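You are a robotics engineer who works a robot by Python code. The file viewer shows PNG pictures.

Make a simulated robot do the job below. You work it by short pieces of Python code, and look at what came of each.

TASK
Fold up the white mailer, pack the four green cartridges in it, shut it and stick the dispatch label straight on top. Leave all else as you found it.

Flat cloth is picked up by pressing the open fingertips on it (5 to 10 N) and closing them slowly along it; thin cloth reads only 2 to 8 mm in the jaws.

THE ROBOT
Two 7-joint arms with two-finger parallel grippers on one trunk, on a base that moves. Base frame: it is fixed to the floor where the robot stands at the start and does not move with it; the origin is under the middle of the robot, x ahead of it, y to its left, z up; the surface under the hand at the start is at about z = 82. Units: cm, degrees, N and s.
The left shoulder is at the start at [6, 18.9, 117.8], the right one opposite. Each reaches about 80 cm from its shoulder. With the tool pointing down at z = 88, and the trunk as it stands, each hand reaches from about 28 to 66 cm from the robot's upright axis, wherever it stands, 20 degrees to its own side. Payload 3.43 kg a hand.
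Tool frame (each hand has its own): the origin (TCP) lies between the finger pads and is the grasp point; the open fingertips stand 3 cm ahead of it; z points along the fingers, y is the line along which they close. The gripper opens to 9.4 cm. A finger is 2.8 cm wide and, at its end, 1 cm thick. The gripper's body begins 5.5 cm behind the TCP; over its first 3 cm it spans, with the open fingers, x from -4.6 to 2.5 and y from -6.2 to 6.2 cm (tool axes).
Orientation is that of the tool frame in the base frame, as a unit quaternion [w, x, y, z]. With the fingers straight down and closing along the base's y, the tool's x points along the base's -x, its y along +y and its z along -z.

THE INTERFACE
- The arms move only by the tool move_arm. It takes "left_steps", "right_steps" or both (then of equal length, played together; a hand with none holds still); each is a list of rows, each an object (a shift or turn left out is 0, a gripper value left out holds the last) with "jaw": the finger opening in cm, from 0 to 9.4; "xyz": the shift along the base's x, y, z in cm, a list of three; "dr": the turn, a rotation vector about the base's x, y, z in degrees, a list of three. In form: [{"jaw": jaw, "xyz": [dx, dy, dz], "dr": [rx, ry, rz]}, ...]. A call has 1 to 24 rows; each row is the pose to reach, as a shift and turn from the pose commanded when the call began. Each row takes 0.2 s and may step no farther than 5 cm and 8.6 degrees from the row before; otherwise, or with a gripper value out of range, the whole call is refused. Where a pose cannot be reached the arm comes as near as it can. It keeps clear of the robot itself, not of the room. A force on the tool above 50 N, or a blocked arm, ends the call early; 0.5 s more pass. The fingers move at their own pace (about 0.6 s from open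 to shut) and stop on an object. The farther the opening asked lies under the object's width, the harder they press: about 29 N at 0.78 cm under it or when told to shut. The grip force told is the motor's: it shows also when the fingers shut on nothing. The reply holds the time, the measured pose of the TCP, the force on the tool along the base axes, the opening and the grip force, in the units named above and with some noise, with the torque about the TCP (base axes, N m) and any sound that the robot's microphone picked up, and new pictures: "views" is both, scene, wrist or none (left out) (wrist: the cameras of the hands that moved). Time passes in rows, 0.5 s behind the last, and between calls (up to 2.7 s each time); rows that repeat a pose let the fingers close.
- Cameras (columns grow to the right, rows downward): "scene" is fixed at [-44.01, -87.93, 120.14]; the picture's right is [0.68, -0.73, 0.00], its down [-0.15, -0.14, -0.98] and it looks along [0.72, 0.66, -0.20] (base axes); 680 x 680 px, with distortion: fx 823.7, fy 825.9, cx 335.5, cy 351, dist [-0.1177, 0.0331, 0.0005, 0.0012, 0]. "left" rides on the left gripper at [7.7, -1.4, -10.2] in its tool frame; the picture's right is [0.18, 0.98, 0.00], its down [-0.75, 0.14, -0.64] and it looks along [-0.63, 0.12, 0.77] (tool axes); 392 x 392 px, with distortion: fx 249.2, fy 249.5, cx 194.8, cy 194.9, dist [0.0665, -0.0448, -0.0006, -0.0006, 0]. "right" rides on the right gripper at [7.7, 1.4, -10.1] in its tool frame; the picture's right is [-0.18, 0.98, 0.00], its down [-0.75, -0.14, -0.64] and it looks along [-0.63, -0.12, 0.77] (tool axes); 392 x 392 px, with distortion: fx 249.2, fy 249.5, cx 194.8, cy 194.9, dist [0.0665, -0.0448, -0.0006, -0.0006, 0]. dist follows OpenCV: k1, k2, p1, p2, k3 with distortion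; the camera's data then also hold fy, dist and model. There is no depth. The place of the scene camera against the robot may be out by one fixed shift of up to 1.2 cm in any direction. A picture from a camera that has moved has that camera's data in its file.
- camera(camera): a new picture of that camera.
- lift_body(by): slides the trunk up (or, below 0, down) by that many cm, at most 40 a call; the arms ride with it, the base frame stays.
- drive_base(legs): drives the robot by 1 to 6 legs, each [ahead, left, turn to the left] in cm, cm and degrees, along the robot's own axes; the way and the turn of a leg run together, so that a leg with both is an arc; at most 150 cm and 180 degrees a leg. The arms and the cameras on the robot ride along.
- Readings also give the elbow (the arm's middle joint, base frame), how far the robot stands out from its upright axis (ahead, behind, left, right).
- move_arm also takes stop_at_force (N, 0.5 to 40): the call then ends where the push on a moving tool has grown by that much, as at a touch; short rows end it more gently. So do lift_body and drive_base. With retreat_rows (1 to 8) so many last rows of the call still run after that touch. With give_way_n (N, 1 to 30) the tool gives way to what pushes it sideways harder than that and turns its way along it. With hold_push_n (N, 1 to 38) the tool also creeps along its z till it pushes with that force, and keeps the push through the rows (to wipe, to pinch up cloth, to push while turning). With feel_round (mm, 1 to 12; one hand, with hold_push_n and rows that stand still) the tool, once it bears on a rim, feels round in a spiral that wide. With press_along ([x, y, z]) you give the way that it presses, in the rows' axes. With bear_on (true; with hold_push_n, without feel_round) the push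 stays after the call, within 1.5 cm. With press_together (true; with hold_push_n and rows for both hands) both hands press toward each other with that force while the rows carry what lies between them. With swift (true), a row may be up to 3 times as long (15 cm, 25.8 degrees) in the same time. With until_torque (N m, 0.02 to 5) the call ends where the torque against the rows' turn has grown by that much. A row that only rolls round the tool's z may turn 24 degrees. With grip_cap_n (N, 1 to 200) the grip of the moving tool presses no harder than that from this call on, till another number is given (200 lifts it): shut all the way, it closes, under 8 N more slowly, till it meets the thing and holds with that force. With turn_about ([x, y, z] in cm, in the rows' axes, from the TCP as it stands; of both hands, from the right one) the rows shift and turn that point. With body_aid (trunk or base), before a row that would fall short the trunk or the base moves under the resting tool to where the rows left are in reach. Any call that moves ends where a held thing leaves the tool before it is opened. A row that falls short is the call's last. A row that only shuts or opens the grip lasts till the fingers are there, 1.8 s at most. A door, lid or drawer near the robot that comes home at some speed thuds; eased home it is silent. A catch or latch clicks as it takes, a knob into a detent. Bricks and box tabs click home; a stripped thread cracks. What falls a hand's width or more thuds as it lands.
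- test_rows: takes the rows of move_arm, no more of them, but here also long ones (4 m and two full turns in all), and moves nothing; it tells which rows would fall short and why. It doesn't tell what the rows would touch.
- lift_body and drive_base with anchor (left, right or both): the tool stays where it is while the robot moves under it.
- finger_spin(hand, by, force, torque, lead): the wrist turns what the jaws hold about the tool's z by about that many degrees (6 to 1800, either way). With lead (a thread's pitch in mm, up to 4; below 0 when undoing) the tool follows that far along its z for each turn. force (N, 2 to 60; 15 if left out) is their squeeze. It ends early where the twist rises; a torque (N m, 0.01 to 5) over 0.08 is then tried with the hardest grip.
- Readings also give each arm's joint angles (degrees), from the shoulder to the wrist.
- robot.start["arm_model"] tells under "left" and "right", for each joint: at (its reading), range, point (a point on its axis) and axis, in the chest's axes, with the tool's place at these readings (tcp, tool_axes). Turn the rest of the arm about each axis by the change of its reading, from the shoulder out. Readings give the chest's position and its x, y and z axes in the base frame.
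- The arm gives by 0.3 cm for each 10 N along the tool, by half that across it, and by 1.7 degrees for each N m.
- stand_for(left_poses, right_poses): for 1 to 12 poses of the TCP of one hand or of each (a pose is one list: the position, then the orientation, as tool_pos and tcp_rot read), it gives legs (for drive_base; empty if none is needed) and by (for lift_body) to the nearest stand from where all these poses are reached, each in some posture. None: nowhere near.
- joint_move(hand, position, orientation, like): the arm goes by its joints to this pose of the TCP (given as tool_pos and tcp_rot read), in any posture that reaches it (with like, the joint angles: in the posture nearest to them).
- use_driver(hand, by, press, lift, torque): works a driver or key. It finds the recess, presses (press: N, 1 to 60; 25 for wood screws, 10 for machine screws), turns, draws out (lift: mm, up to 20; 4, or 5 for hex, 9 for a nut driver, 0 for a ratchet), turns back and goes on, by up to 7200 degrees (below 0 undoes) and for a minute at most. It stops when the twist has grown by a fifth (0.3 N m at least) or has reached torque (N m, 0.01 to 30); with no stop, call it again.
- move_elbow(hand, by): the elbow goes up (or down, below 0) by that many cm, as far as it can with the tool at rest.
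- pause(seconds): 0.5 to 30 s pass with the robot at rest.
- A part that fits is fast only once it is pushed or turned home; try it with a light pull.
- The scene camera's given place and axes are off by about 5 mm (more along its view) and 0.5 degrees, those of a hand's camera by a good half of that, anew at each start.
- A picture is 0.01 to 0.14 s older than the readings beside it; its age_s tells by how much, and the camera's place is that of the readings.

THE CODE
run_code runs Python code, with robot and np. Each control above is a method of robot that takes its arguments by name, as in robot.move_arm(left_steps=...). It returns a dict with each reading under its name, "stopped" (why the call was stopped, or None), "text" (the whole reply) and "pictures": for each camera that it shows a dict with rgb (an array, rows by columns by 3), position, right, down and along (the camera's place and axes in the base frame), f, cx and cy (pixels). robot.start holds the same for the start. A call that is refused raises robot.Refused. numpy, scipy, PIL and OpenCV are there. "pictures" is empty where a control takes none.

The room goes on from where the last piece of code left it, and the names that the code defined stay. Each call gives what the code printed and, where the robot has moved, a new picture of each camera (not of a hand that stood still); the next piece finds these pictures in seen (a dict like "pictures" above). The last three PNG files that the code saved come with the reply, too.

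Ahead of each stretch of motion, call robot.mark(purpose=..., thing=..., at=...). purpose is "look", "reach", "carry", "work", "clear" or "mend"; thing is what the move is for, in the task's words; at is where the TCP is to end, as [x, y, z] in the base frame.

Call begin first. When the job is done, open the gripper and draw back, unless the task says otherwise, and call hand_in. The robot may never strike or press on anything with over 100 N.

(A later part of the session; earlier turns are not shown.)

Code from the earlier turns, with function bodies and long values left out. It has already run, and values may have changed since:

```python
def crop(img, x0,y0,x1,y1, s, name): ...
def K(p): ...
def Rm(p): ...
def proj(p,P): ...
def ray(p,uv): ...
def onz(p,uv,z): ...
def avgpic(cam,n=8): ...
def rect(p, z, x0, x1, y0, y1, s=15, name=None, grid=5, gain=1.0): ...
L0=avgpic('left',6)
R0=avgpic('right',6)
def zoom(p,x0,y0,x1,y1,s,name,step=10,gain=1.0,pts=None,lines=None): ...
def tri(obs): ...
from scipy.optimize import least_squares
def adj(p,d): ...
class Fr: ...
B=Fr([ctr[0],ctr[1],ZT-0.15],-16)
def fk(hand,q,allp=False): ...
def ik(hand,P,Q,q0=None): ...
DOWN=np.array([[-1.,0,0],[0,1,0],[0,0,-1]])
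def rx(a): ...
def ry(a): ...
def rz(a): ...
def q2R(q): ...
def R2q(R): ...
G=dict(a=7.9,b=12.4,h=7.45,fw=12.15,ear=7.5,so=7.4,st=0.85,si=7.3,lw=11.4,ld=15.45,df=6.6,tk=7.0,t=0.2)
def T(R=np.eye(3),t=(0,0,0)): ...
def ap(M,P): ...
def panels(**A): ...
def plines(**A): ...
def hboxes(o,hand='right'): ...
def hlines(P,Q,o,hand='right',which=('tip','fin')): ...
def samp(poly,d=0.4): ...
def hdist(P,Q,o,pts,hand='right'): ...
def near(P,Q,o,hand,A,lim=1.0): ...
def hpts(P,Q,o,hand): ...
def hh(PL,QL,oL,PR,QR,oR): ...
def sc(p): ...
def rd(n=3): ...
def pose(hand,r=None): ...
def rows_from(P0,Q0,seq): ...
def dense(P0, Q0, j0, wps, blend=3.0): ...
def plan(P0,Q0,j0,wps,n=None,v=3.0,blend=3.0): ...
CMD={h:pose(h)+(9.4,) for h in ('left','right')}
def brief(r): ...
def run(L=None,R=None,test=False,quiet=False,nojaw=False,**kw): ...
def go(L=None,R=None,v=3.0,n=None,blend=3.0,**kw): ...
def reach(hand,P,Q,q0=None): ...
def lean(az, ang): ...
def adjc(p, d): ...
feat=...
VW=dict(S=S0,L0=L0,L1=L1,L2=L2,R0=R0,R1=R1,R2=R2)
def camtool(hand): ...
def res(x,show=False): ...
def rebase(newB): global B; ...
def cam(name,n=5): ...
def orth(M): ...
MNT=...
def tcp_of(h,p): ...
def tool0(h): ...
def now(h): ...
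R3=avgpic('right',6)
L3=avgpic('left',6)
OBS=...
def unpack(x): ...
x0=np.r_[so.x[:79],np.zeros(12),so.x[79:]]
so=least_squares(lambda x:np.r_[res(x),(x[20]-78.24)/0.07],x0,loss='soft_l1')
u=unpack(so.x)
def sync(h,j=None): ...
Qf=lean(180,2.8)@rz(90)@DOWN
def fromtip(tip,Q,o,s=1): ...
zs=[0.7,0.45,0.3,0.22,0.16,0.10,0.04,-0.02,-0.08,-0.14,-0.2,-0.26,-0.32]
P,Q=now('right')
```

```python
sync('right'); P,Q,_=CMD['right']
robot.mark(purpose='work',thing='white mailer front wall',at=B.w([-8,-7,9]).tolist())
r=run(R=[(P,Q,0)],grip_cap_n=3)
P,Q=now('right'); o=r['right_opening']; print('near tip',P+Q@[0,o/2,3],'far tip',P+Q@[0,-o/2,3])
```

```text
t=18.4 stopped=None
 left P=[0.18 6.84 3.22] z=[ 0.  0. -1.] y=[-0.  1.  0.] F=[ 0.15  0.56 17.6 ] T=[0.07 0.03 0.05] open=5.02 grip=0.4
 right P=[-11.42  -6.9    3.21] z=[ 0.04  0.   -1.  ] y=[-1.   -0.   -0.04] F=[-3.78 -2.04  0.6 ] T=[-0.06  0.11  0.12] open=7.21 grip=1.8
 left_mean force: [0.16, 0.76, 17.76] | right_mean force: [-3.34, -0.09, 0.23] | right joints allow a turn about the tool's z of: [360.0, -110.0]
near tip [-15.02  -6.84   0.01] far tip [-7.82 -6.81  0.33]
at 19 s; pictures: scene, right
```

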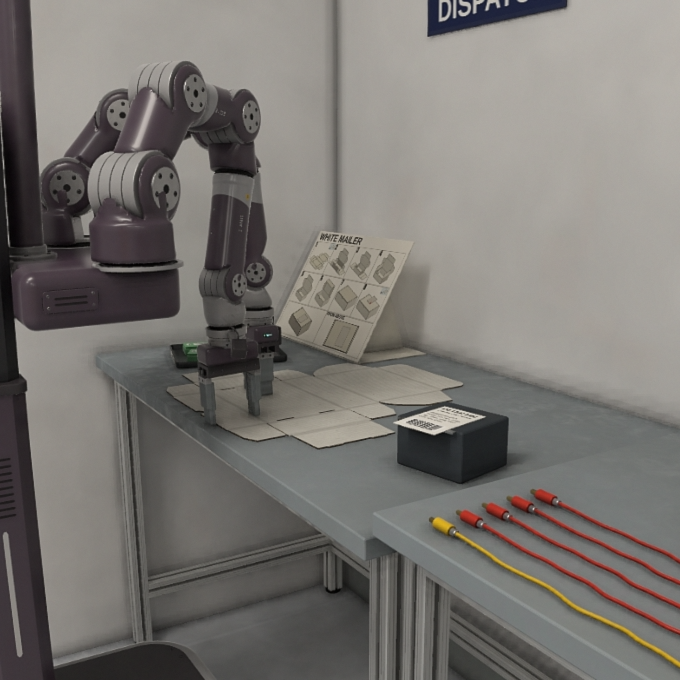

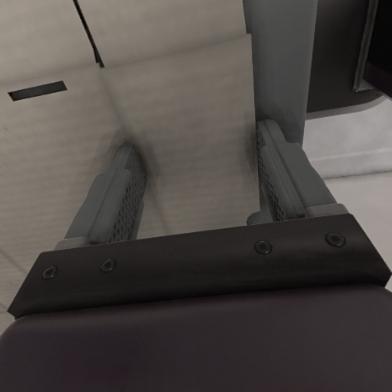

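```python
pr=cam('right'); ps=cam('scene'); pl=cam('left')
zoom(pr,0,0,392,250,3.2,'a.png',gain=1.3,lines=plines()); zoom(ps,150,340,480,470,4,'b.png',gain=1.3,lines=plines()); zoom(pl,0,0,392,250,3.2,'c.png',gain=1.3,lines=plines())
print(r['text'])
```

```text
time_s: 18.4
left_tool_pos: [57.89, 27.26, 81.25]
left_tcp_rot: [0.002, 0.139, 0.99, 0.0]
left_wrist_force: [0.3, 0.5, 17.6]
left_mean force: [0.16, 0.76, 17.76]
left_still pressing with: 18
left_ft_torque: [0.08, 0.01, 0.05]
left_opening: 5.02
left_grip_force: 0.4
left_joint angles: [-21.8, 39.4, 44.6, 89.3, -0.3, 6.5, 22.3]
left_elbow: [52.59, 31.51, 128.28]
right_tool_pos: [42.91, 17.3, 81.24]
right_tcp_rot: [0.013, -0.601, 0.799, -0.017]
right_wrist_force: [-4.2, -0.9, 0.6]
right_mean force: [-3.34, -0.09, 0.23]
right_ft_torque: [-0.03, 0.12, 0.12]
right_opening: 7.21
right_grip_force: 1.8
right_joint angles: [-33.3, 32.1, 54.1, 107.3, 5.5, -15.6, -62.2]
right_elbow: [44.85, 18.0, 128.89]
right joints allow a turn about the tool's z of: [360.0, -110.0]
trunk travel left (down, up): [-75.0, 24.0]
robot x, y, heading: [20.92, 31.22, -16.1]
stands out: [41.2, 24.5, 27.4, 28.0]
chest position: [21.0, 31.05, 117.74]
chest axes: [[0.9606, -0.2778, 0.0002], [0.2778, 0.9606, 0.0003], [-0.0002, -0.0002, 1.0]]
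at 22 s; pictures: a.png, b.png, c.png
```

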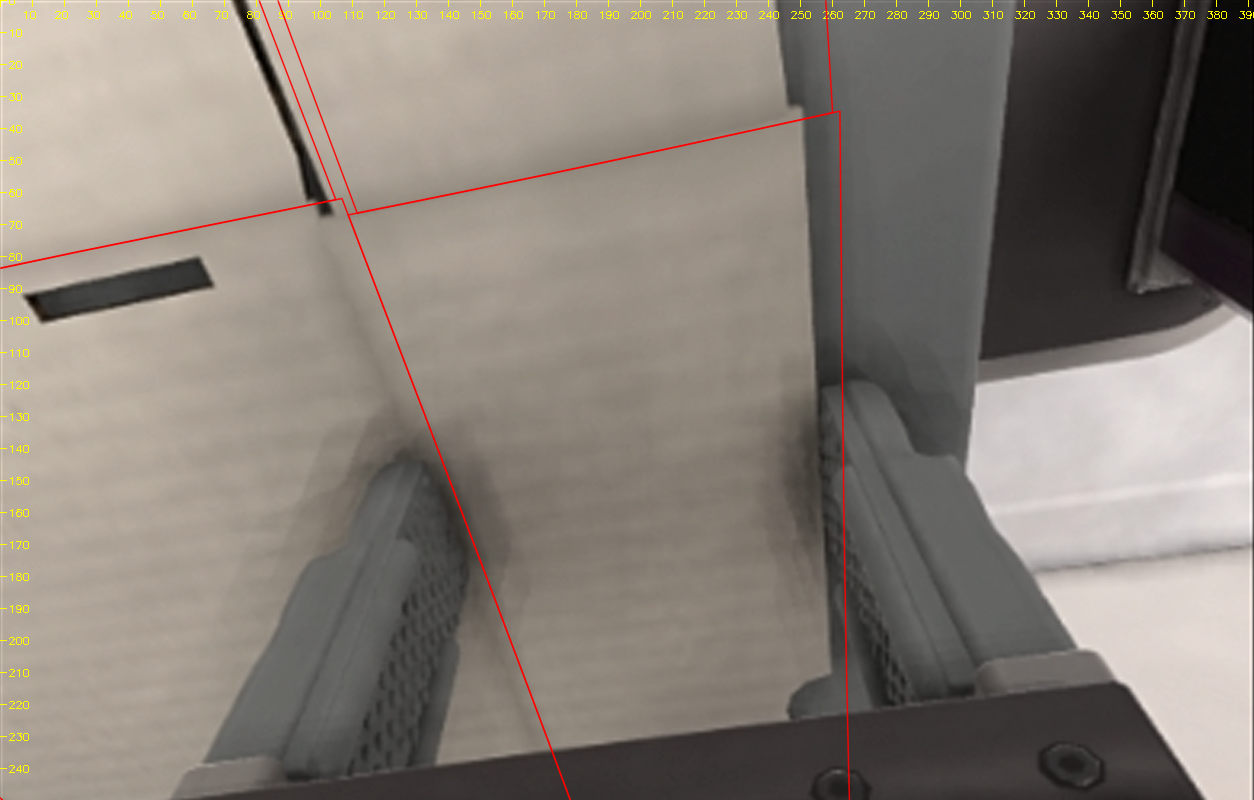

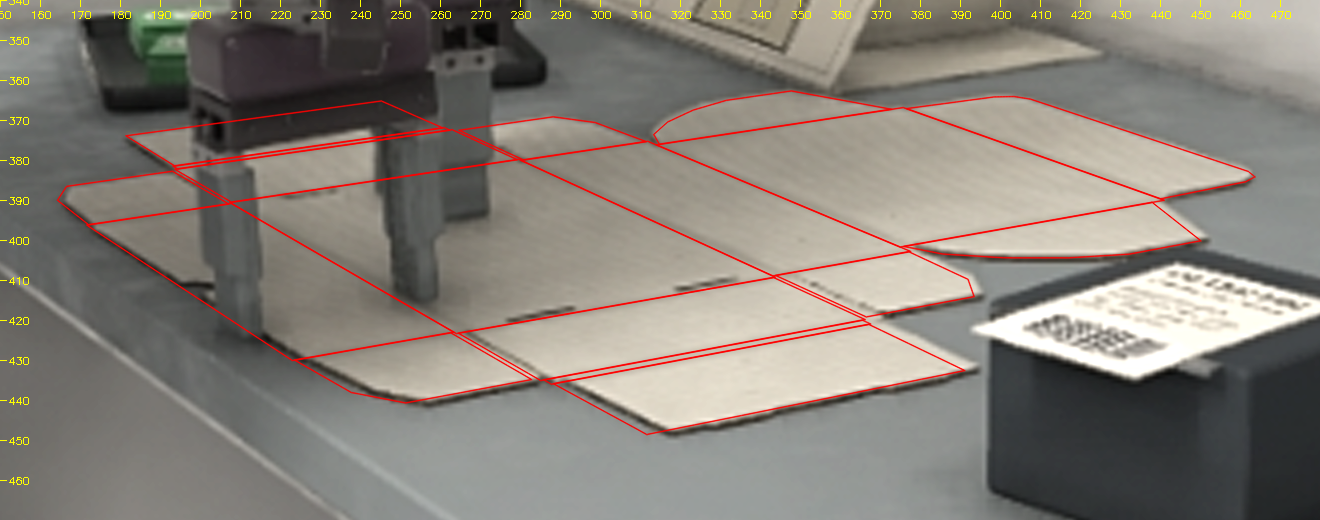

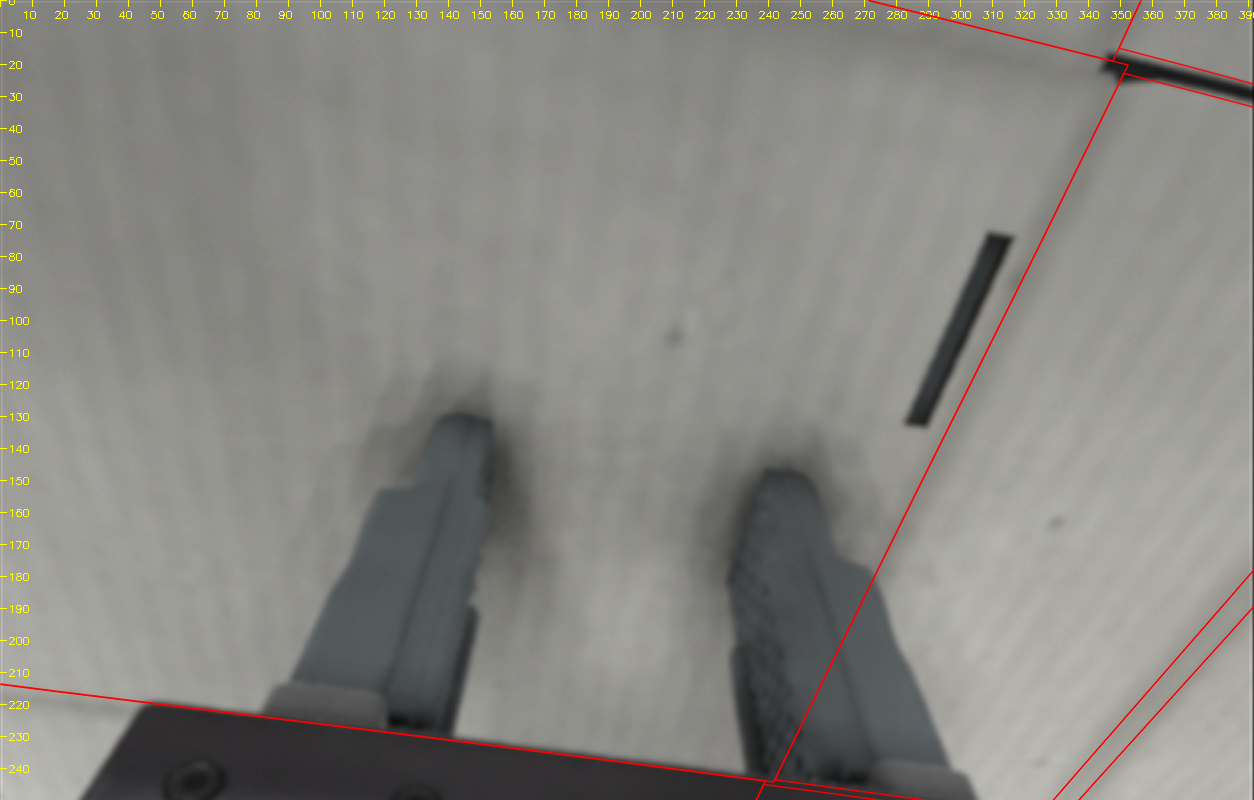

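```python
sync('right'); P,Q,_=CMD['right']; rr=7.4
ths=[1,2.5,5,8,12,17,22,28,34,40]
seq=[(P+[rr*(1-np.cos(np.radians(t)))+0.02*t/4,0,rr*np.sin(np.radians(t))],Q,0) for t in ths]
r=run(R=seq,grip_cap_n=2)
P,Q=now('right'); o=r['right_opening']; print('near tip',P+Q@[0,o/2,3],'far tip',P+Q@[0,-o/2,3])
ps=cam('scene'); zoom(ps,150,320,480,470,4,'b.png',gain=1.3);
```

```text
t=26.4 stopped=None
 left P=[0.19 6.83 3.22] z=[ 0.  0. -1.] y=[-0.  1.  0.] F=[-0.86  0.79 17.4 ] T=[0.03 0.03 0.07] open=5.02 grip=0.4
 right P=[-9.21 -6.8   7.94] z=[ 0.05 -0.   -1.  ] y=[-1.   -0.   -0.05] F=[-0.28  1.69  0.9 ] T=[-0.02 -0.01  0.  ] open=4.63 grip=0.0
 right joints allow a turn about the tool's z of: [360.0, -100.0]
near tip [-11.53  -6.79   5.03] far tip [-6.9  -6.79  5.25]
at 27 s; pictures: scene, right, b.png
```

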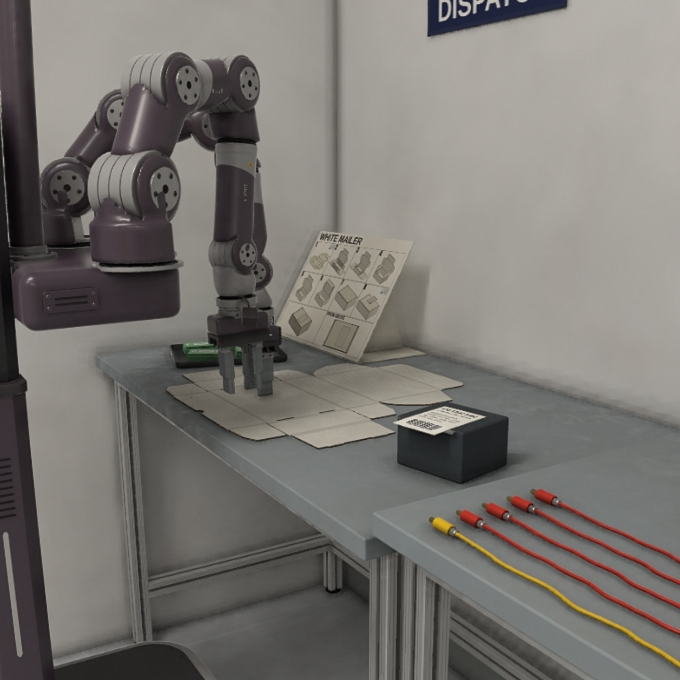

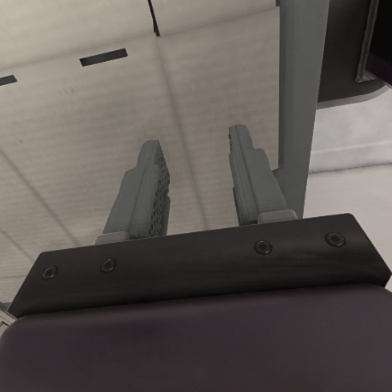

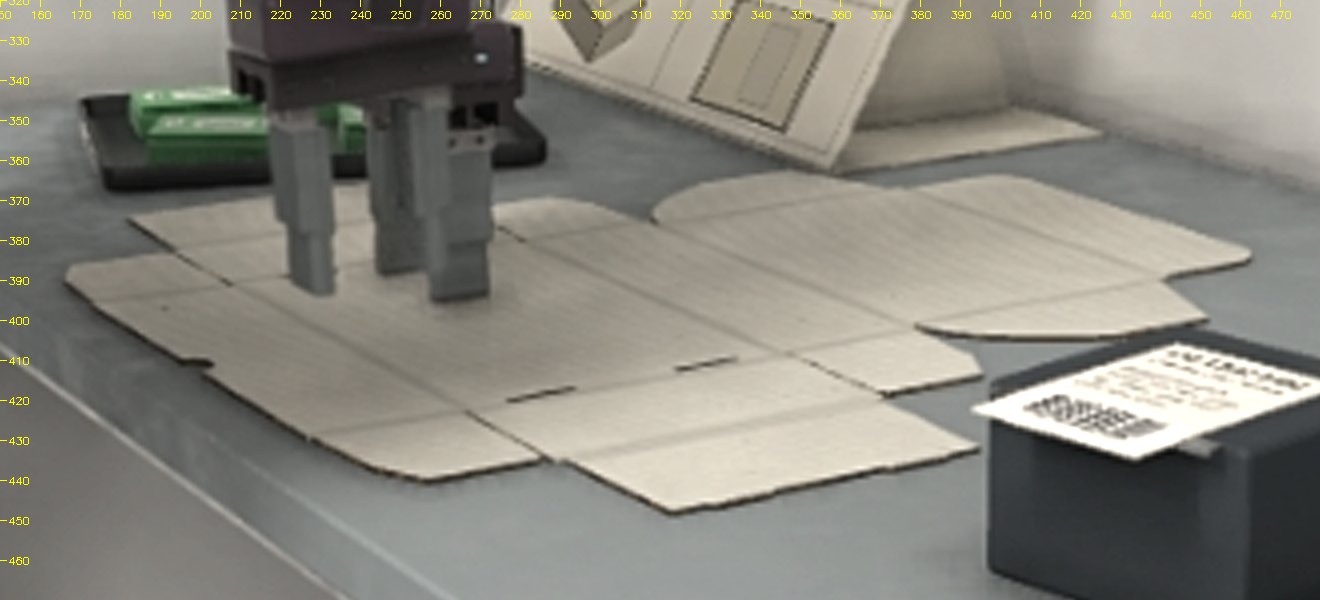

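```python
pr=cam('right'); pl=cam('left')
zoom(pr,0,0,392,250,3.2,'a.png',gain=1.3,lines=plines()); zoom(pl,200,0,392,200,5,'b.png',gain=1.3);
ps=cam('scene'); rect(ps,0.2,-22,42,-32,32,17,'c.png',gain=1.3);
```

```text
at 29 s; pictures: a.png, b.png, c.png
```

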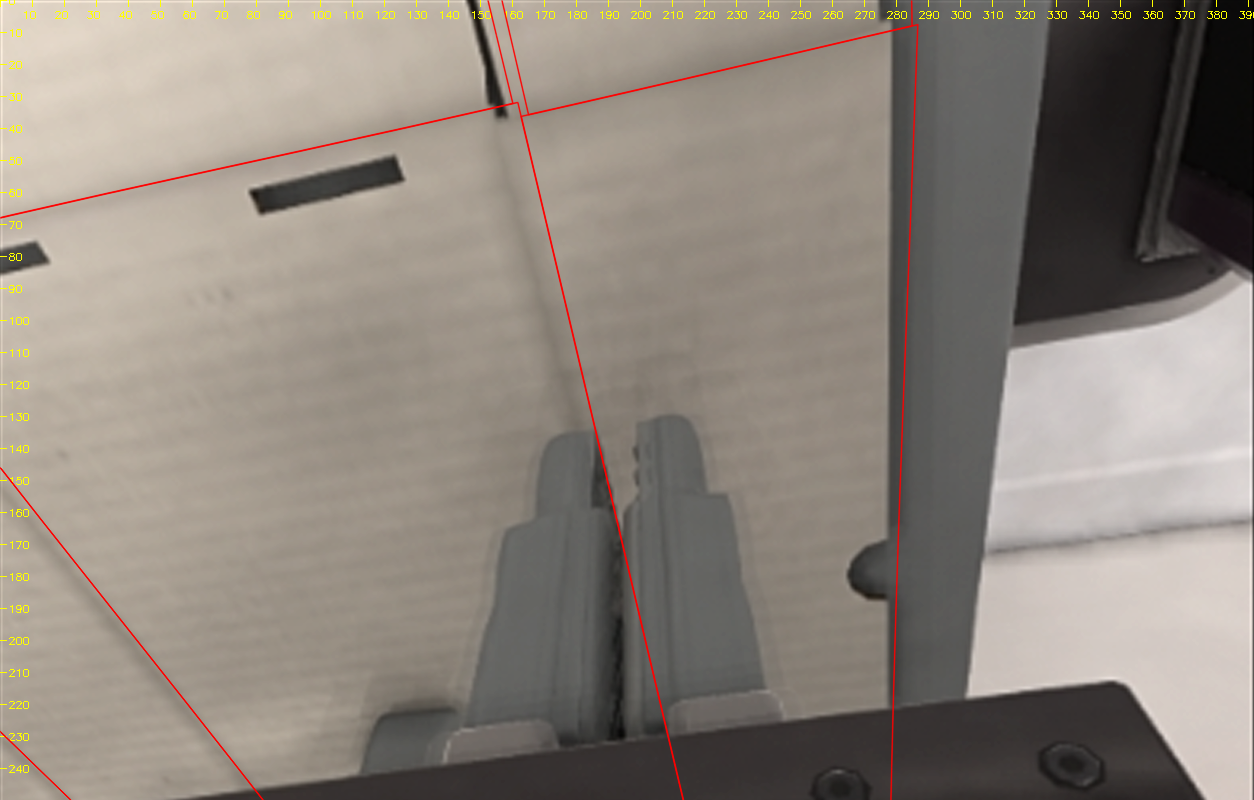

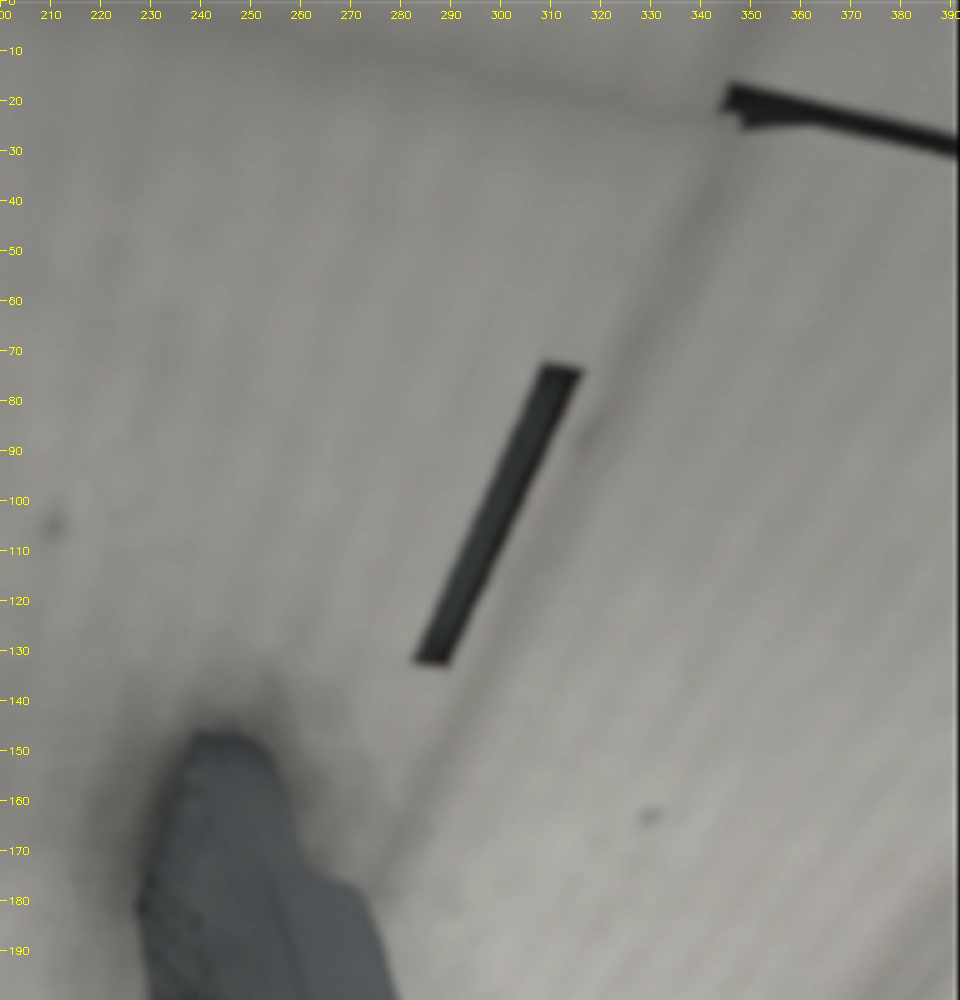

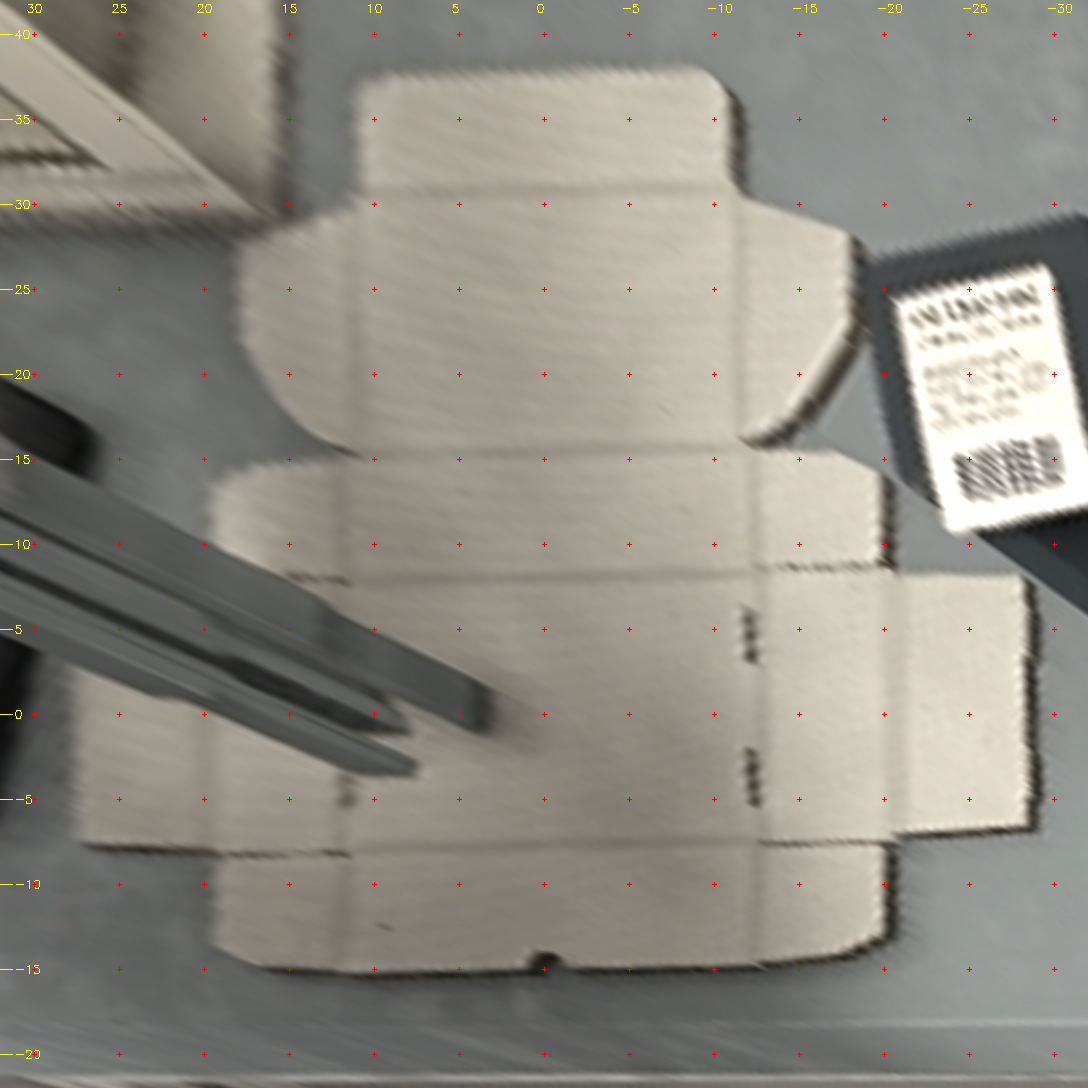

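```python
def fitpose(obs,apply=True):
    # obs: (camera in the current box frame, model point, pixel)
    def f(x):
        F=Fr([x[0],x[1],0],x[2]); return np.concatenate([proj(p,F.w(P))[0]-uv for p,P,uv in obs])
    s=least_squares(f,np.zeros(3),loss='soft_l1'); print('shift',s.x,'res',s.fun)
    if apply: rebase(Fr(B.w([s.x[0],s.x[1],0]),B.a+s.x[2]))
    return s.x
zt=0.13
fitpose([(pr,(-5.79,-11.93,zt),(124.8,52.5)),(pr,(-2.56,-11.93,zt),(79.5,63)),(pr,(2.56,-11.93,zt),(13.3,78.5)),(pr,(-8.08,-12.32,zt),(157,36.5)),(pl,(-5.79,11.93,zt),(312.5,73)),(pl,(-2.56,11.93,zt),(286,132.6)),(pl,(-8.08,12.32,zt),(345,19))])
G.update(a=7.98,fw=12.3,h=7.4)
sync('right',0.7); sync('left')
robot.mark(purpose='mend',thing='white mailer front wall',at=B.w(fromtip([-15.7,-3.6,0],Qf,9.38)).tolist())
r=go(R=[(fromtip([-15.75,-3.6,2.0],Qf,9.38),Qf,9.4),(fromtip([-15.75,-3.6,0.5],Qf,9.38),Qf,9.4)],n=6,blend=0.8,grip_cap_n=200)
P,Q=now('right'); print('near tip',P+Q@[0,4.69,3],'far tip',P+Q@[0,-4.69,3]); print(r['text'])
```

```text
shift [0.33 0.08 0.88] res [-0.32 -1.38 -0.06 -1.43  0.02 -1.58 -0.83 -0.55  2.21  0.28  1.52  0.37  2.92  0.42]
t=30.4 stopped=None
 left P=[-0.04  6.75  3.22] z=[ 0.  0. -1.] y=[0.01 1.   0.  ] F=[ 0.42 -0.4  19.  ] T=[0.05 0.08 0.05] open=5.02 grip=0.1
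 right P=[-11.08  -3.73   3.62] z=[ 0.05 -0.01 -1.  ] y=[-1.    0.   -0.05] F=[ 0.1   0.03 -0.2 ] T=[-0.03  0.02 -0.04] open=9.41 grip=0.1
 right joints allow a turn about the tool's z of: [360.0, -110.0]
near tip [-15.65  -3.64   0.39] far tip [-6.28 -3.65  0.86]
time_s: 30.4
left_tool_pos: [57.89, 27.25, 81.25]
left_tcp_rot: [0.002, 0.139, 0.99, 0.0]
left_wrist_force: [0.3, -0.5, 19.0]
left_still pressing with: 18
left_ft_torque: [0.07, 0.06, 0.05]
left_opening: 5.02
left_grip_force: 0.1
left_joint angles: [-21.9, 39.4, 44.6, 89.3, -0.3, 6.5, 22.3]
left_elbow: [52.59, 31.51, 128.28]
right_tool_pos: [44.48, 20.06, 81.65]
right_tcp_rot: [0.012, -0.605, 0.796, -0.023]
right_wrist_force: [0.1, 0.0, -0.2]
right_ft_torque: [-0.02, 0.03, -0.04]
right_opening: 9.41
right_grip_force: 0.1
right_joint angles: [-39.1, 32.9, 50.8, 105.5, 11.2, -11.4, -62.7]
right_elbow: [44.38, 20.77, 129.53]
right joints allow a turn about the tool's z of: [360.0, -110.0]
trunk travel left (down, up): [-75.0, 24.0]
robot x, y, heading: [20.92, 31.22, -16.1]
stands out: [41.2, 24.5, 27.4, 28.1]
chest position: [21.05, 31.07, 117.74]
chest axes: [[0.9606, -0.2778, -0.0002], [0.2778, 0.9606, 0.0001], [0.0002, -0.0001, 1.0]]
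at 30 s; pictures: scene, right
```

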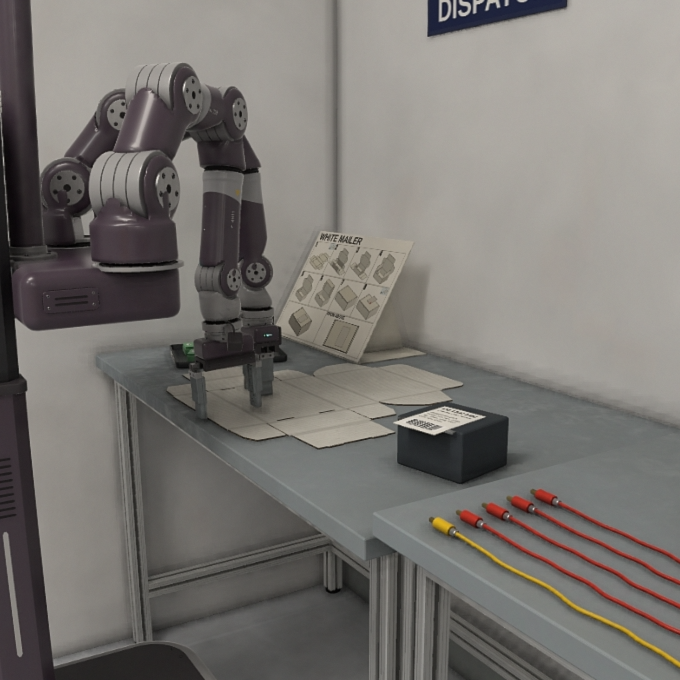

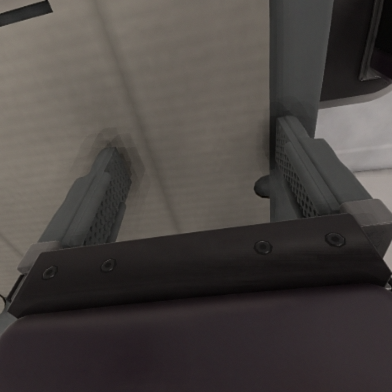

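```python
robot.mark(purpose='work',thing='white mailer front wall',at=B.w([-11,-3.6,4]).tolist())
sync('left'); P,Q,j=CMD['left']
r=run(L=[(P,Q,None)]*4,hold_push_n=32,bear_on=True)
sync('right'); P,Q,_=CMD['right']
r=run(R=[(P+[0,0,-d],Q,None) for d in (0.2,0.28,0.34,0.39,0.44,0.49,0.54,0.59,0.64)],stop_at_force=1.5)
P,Q=now('right'); print('near tip',P+Q@[0,4.69,3]); sync('right')
EX=(B.R@[1,0,0]).tolist()
r=run(R=[(P,Q,None)]*4,hold_push_n=6,press_along=EX,bear_on=True)
P,Q=now('right'); print('near tip',P+Q@[0,4.69,3])
```

```text
t=31.4 stopped=None
 left P=[-0.05  6.76  3.21] z=[ 0.  0. -1.] y=[0.01 1.   0.  ] F=[-1.19  0.92 32.  ] T=[0.08 0.11 0.05] open=5.02 grip=0.1
 right P=[-11.2   -3.65   3.73] z=[ 0.05 -0.01 -1.  ] y=[-1.    0.   -0.05] F=[ 0.3  -0.33  0.7 ] T=[-0.01  0.05 -0.01] open=9.41 grip=0.1
 left_mean force: [-0.94, 0.46, 28.78] | right_mean force: [0.27, 0.41, 0.13] | left joints allow a turn about the tool's z of: [190.0, -310.0]
t=32.8 stopped=stopped in row 5 (right hand): the force on the tool changed by as much as was asked; the commanded pose now lies on the row's line, as far along as the tool got
 left P=[-0.05  6.76  3.21] z=[ 0.  0. -1.] y=[0.01 1.   0.  ] F=[-1.55 -0.01 32.5 ] T=[0.06 0.14 0.05] open=5.02 grip=0.1
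 right P=[-11.03  -3.59   3.26] z=[ 0.05 -0.01 -1.  ] y=[-1.    0.   -0.05] F=[ 0.2  -0.36 -0.1 ] T=[0.   0.02 0.  ] open=9.41 grip=0.1
 right joints allow a turn about the tool's z of: [360.0, -110.0] | stopped in row 5 (right hand): the force on the tool changed by as much as was asked; the commanded pose now lies on the row's line, as far along as the tool got
near tip [-15.78  -3.77   0.02]
t=33.8 stopped=None
 left P=[-0.04  6.75  3.21] z=[ 0.01  0.   -1.  ] y=[0.01 1.   0.  ] F=[ 0.1   1.17 31.9 ] T=[0.1  0.14 0.04] open=5.02 grip=0.7
 right P=[-10.7   -3.77   3.2 ] z=[ 0.05 -0.01 -1.  ] y=[-1.    0.   -0.05] F=[-4.65  1.84  0.2 ] T=[ 0.04  0.19 -0.05] open=9.41 grip=0.6
 left_mean force: [-1.03, 0.49, 32.33] | right_mean force: [-1.43, 1.07, -0.02] | right joints allow a turn about the tool's z of: [360.0, -110.0]
near tip [-15.29  -3.76   0.04]
at 34 s; pictures: scene, right
```

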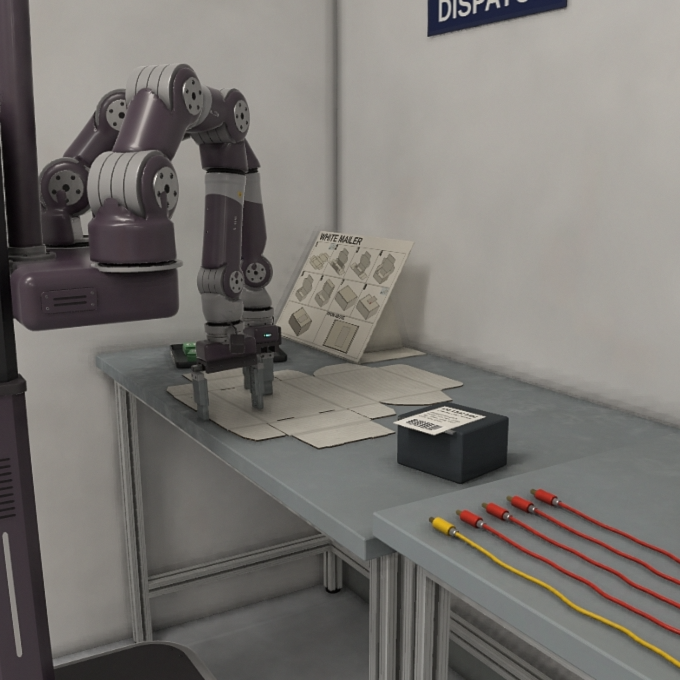

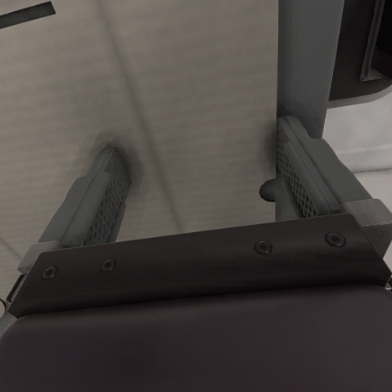

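```python
sync('right'); P,Q,_=CMD['right']; rr=7.4
zs=[0.04,0.1,0.18,0.28,0.4,0.55,0.72,0.9,1.1]
seq=[(P+[rr-np.sqrt(rr*rr-z*z),0,z],Q,None) for z in zs]
r=run(R=seq,hold_push_n=7,press_along=EX,bear_on=True)
P,Q=now('right'); print('near tip',P+Q@[0,4.69,3])
ps=cam('scene'); zoom(ps,150,340,330,460,7,'b.png',gain=1.3);
```

```text
t=35.9 stopped=None
 left P=[-0.02  6.75  3.21] z=[ 0.  0. -1.] y=[0.01 1.   0.  ] F=[ 0.6   0.47 31.7 ] T=[0.08 0.1  0.15] open=5.02 grip=0.3
 right P=[-10.54  -3.87   4.25] z=[ 0.05 -0.01 -1.  ] y=[-1.    0.   -0.05] F=[-7.62  0.19 -1.4 ] T=[-0.01  0.13 -0.01] open=9.41 grip=0.1
 right joints allow a turn about the tool's z of: [360.0, -110.0]
near tip [-15.33  -3.87   1.05]
at 36 s; pictures: scene, right, b.png
```

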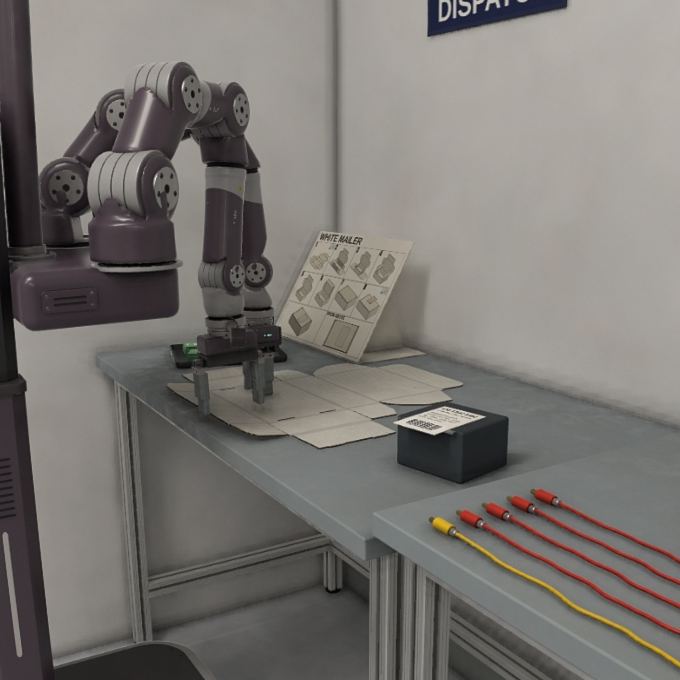

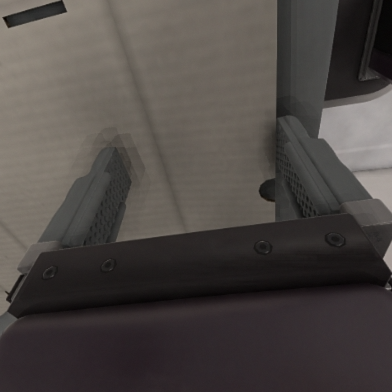

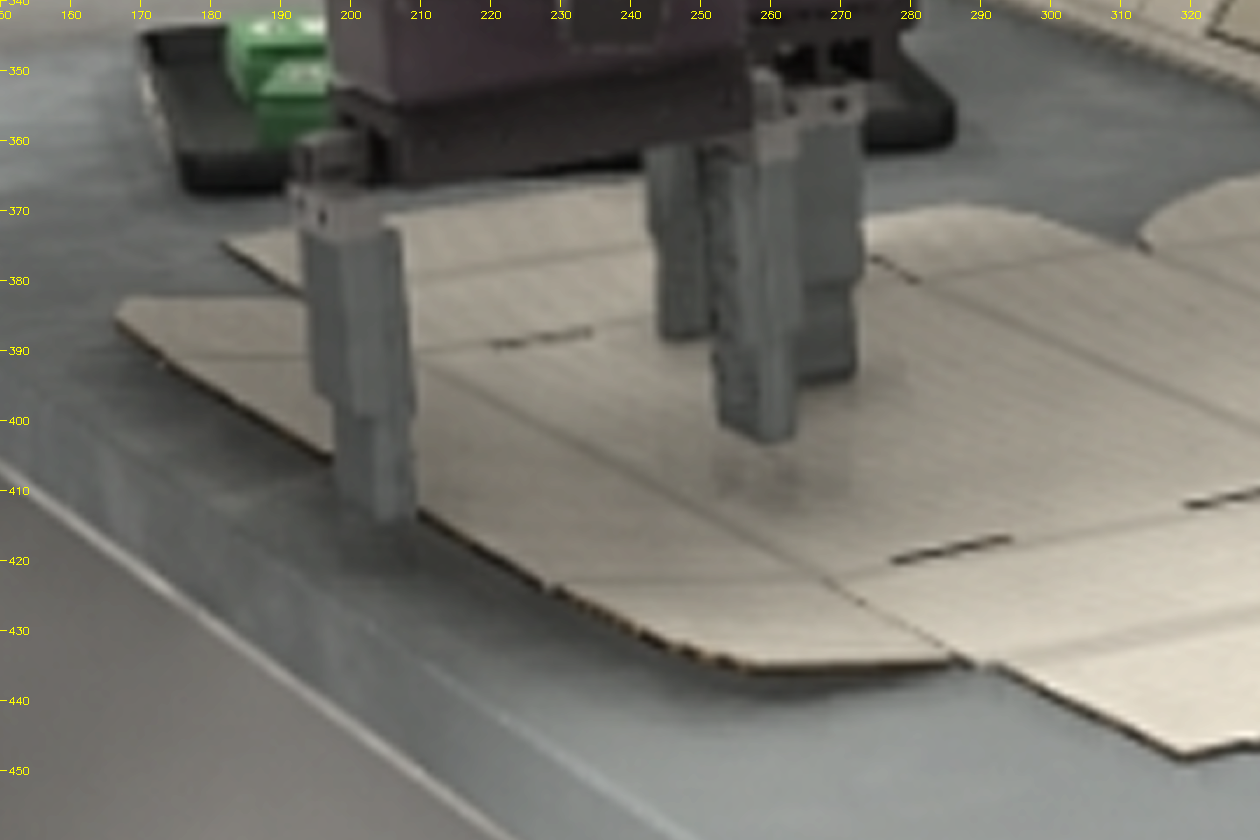

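```python
sync('right'); P,Q,_=CMD['right']; rr=7.4; t0=np.degrees(np.arcsin(1.05/rr))
arc=lambda t:np.array([-rr*np.cos(np.radians(t)),0,rr*np.sin(np.radians(t))])
ths=[11,15,20,26,32,38,44,50,55]
robot.mark(purpose='work',thing='white mailer front wall',at=B.w([-4.5,-6,8.7]).tolist())
r=run(R=[(P+arc(t)-arc(t0),Q,None) for t in ths],hold_push_n=4.5,press_along=EX)
P,Q=now('right'); print('near tip',P+Q@[0,4.69,3])
ps=cam('scene'); zoom(ps,150,320,330,460,6,'b.png',gain=1.3,lines=plines(F=55));
```

```text
t=38.1 stopped=None
 left P=[-0.01  6.74  3.21] z=[ 0.  0. -1.] y=[0.01 1.   0.  ] F=[-0.47 -0.54 32.6 ] T=[0.12 0.17 0.17] open=5.02 grip=0.6
 right P=[-6.94 -3.72  9.44] z=[ 0.05 -0.01 -1.  ] y=[-1.    0.   -0.05] F=[ 0.55  0.25 -0.6 ] T=[0.01 0.   0.  ] open=9.41 grip=0.0
 right joints allow a turn about the tool's z of: [180.0, -100.0]
near tip [-11.46  -3.79   6.09]
at 38 s; pictures: scene, right, b.png
```

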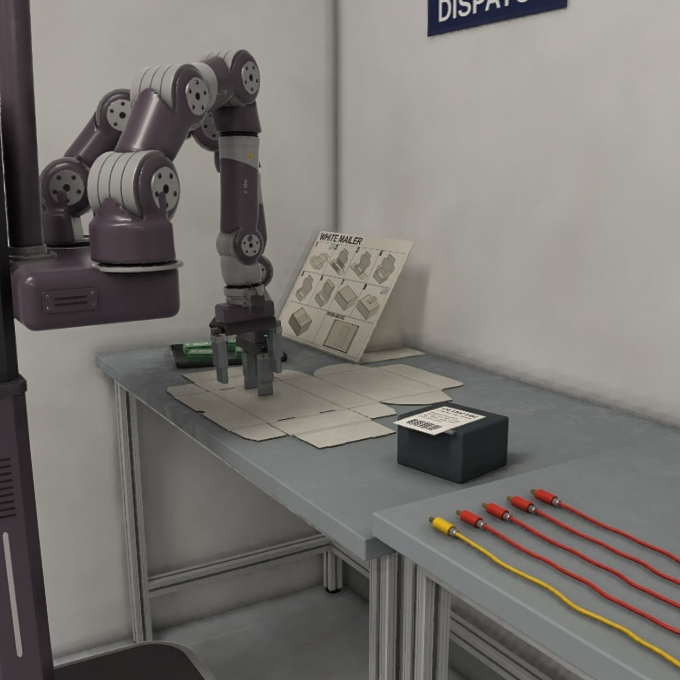

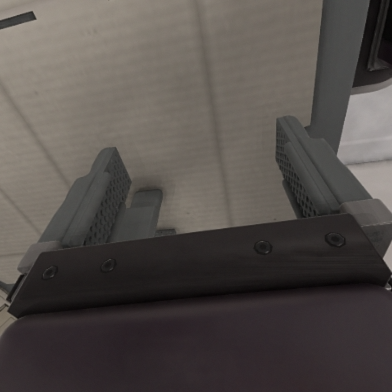

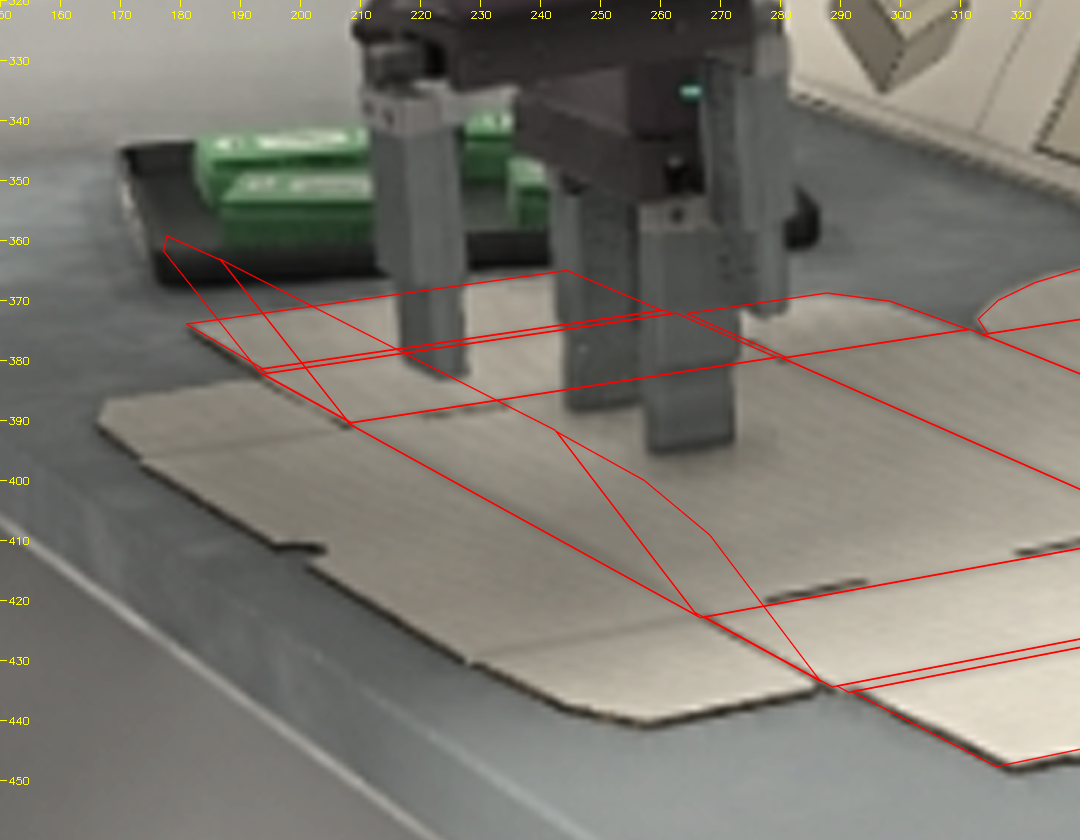

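```python
def cornerpose(c,Q,loc): return np.array(c,float)-Q@np.array(loc,float)
locB=[1.35,4.7,3]; locA=[-1.35,4.7,3]
Q0w=rz(-3)@Qf
sync('right'); sync('left')
Bc=np.array([-15.8,-4.3,0.0])
robot.mark(purpose='mend',thing='white mailer front wall',at=B.w(cornerpose(Bc,Q0w,locB)).tolist())
r=go(R=[(cornerpose(Bc+[-0.1,0,2.5],Q0w,locB),Q0w,9.4),(cornerpose(Bc+[0,0,0.35],Q0w,locB),Q0w,9.4)],n=6,blend=0.8)
P,Q=now('right'); print('A',P+Q@locA,'B',P+Q@locB)
pr=cam('right'); zoom(pr,100,0,392,250,4,'a.png',gain=1.5,lines=plines());
```

```text
t=40.1 stopped=None
 left P=[-0.01  6.74  3.21] z=[ 0.  0. -1.] y=[0.01 1.   0.  ] F=[-0.61  1.08 32.1 ] T=[0.11 0.13 0.15] open=5.02 grip=0.7
 right P=[-10.98  -3.02   3.57] z=[ 0.05 -0.   -1.  ] y=[-1.    0.05 -0.05] F=[ 0.11 -0.8   0.  ] T=[-0.    0.01  0.  ] open=9.41 grip=0.1
 right joints allow a turn about the tool's z of: [360.0, -110.0]
A [-15.59  -1.52   0.48] B [-15.73  -4.22   0.48]
at 40 s; pictures: scene, right, a.png
```

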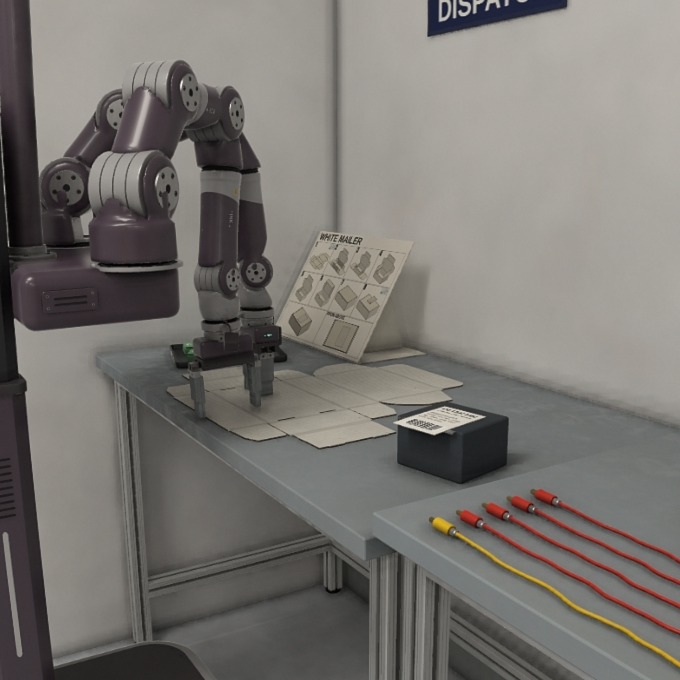

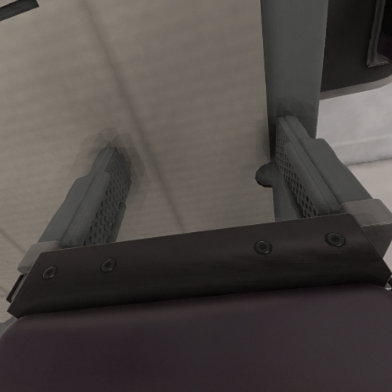

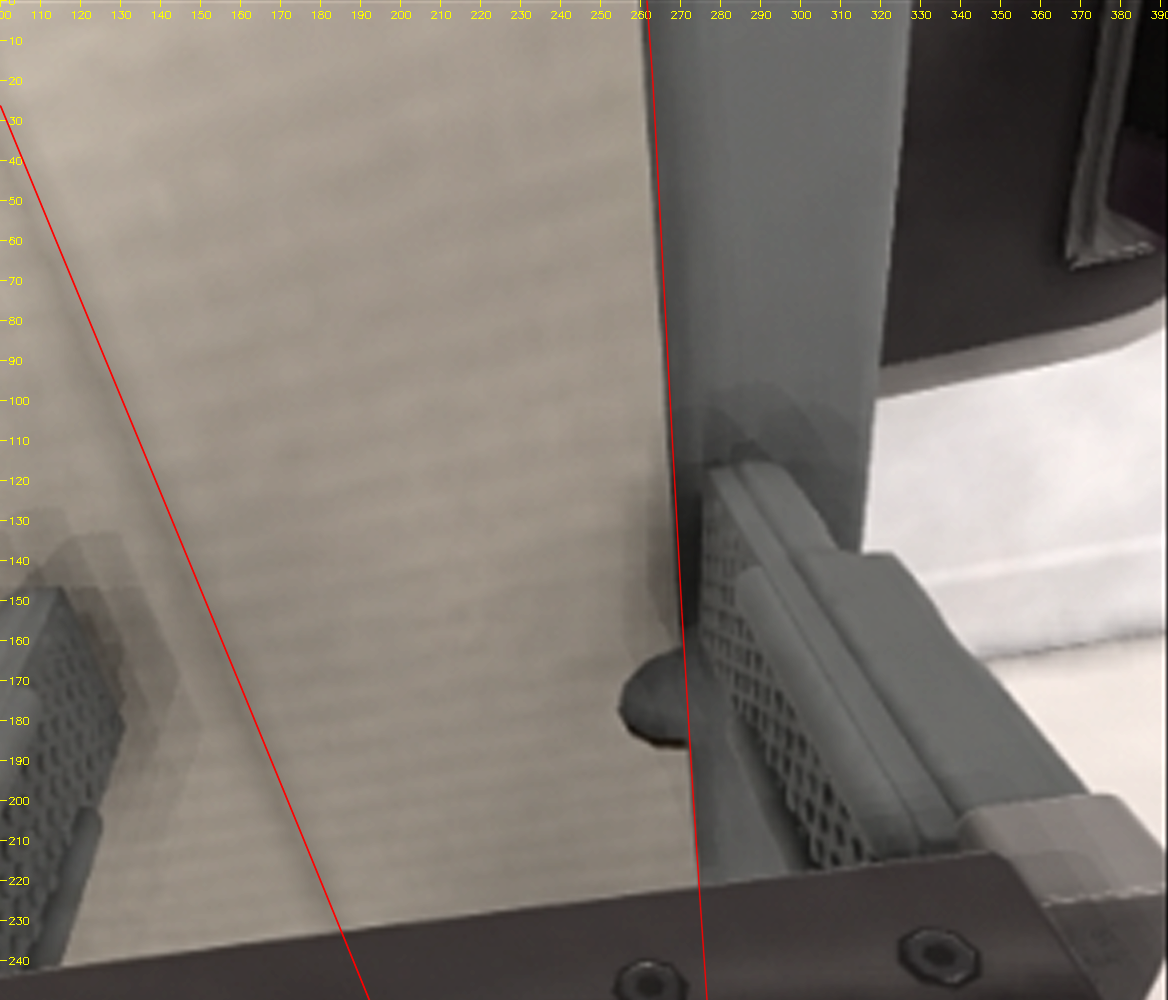

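```python
def touchdown(h,first,f=1.5,n=10,step=0.05):
    sync(h); P,Q,_=CMD[h]
    ds=list(np.linspace(0,first,max(2,int(np.ceil(first/0.35))+1))[1:])+[first+step*(i+1) for i in range(n)]
    seq=[(P+[0,0,-d],Q,None) for d in ds]
    r=run(**{h[0].upper():seq},stop_at_force=f,quiet=True); sync(h); print('touch:',r['stopped'] and r['stopped'][:30],CMD[h][0]); return r
robot.mark(purpose='work',thing='white mailer front wall',at=B.w([-11,-5,4]).tolist())
touchdown('right',0.3)
P,Q,_=CMD['right']; Bc=P+Q@locB; print('A',P+Q@locA,'B',Bc)
seq=[(P,Q,None)]*5
for ph,ps_,dz in [(2,0,0),(5,0,0.01),(9,0,0.02),(14,0,0.04),(19,0,0.06),(24,0,0.08),(24,2,0.08),(24,4,0.08)]:
    Qn=rz(-3+ps_)@rx(ph)@rz(3)@Q; zA=2.7*np.sin(np.radians(ph))+dz
    seq.append((cornerpose(Bc+[7.4-np.sqrt(7.4**2-zA**2)+0.035*ps_,0,dz],Qn,locB),Qn,None))
seq+=[seq[-1]]*3
r=run(R=seq,hold_push_n=8,press_along=EX,bear_on=True)
P,Q=now('right'); print('A',P+Q@locA,'B',P+Q@locB)
ps=cam('scene'); zoom(ps,150,340,330,460,7,'b.png',gain=1.3,lines=plines(F=8));
```

```text
touch: stopped in row 4 (right hand): [-11.15  -3.2    3.25]
A [-15.61  -1.61   0.01] B [-15.75  -4.31   0.01]
t=44.8 stopped=None
 left P=[0.01 6.73 3.21] z=[ 0.  0. -1.] y=[0.01 1.   0.  ] F=[ 0.74 -0.42 30.2 ] T=[0.1  0.13 0.17] open=4.99 grip=0.1
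 right P=[-10.59  -4.44   3.58] z=[ 0.04  0.41 -0.91] y=[-1.    0.   -0.04] F=[-7.74  0.26  0.  ] T=[-0.02  0.24  0.  ] open=9.41 grip=0.1
 left_mean force: [1.15, 1.08, 31.11] | right_mean force: [-7.14, 2.16, -0.16] | right joints allow a turn about the tool's z of: [210.0, -170.0]
A [-15.21  -1.92   1.19] B [-15.18  -4.38   0.08]
at 45 s; pictures: scene, right, b.png
```

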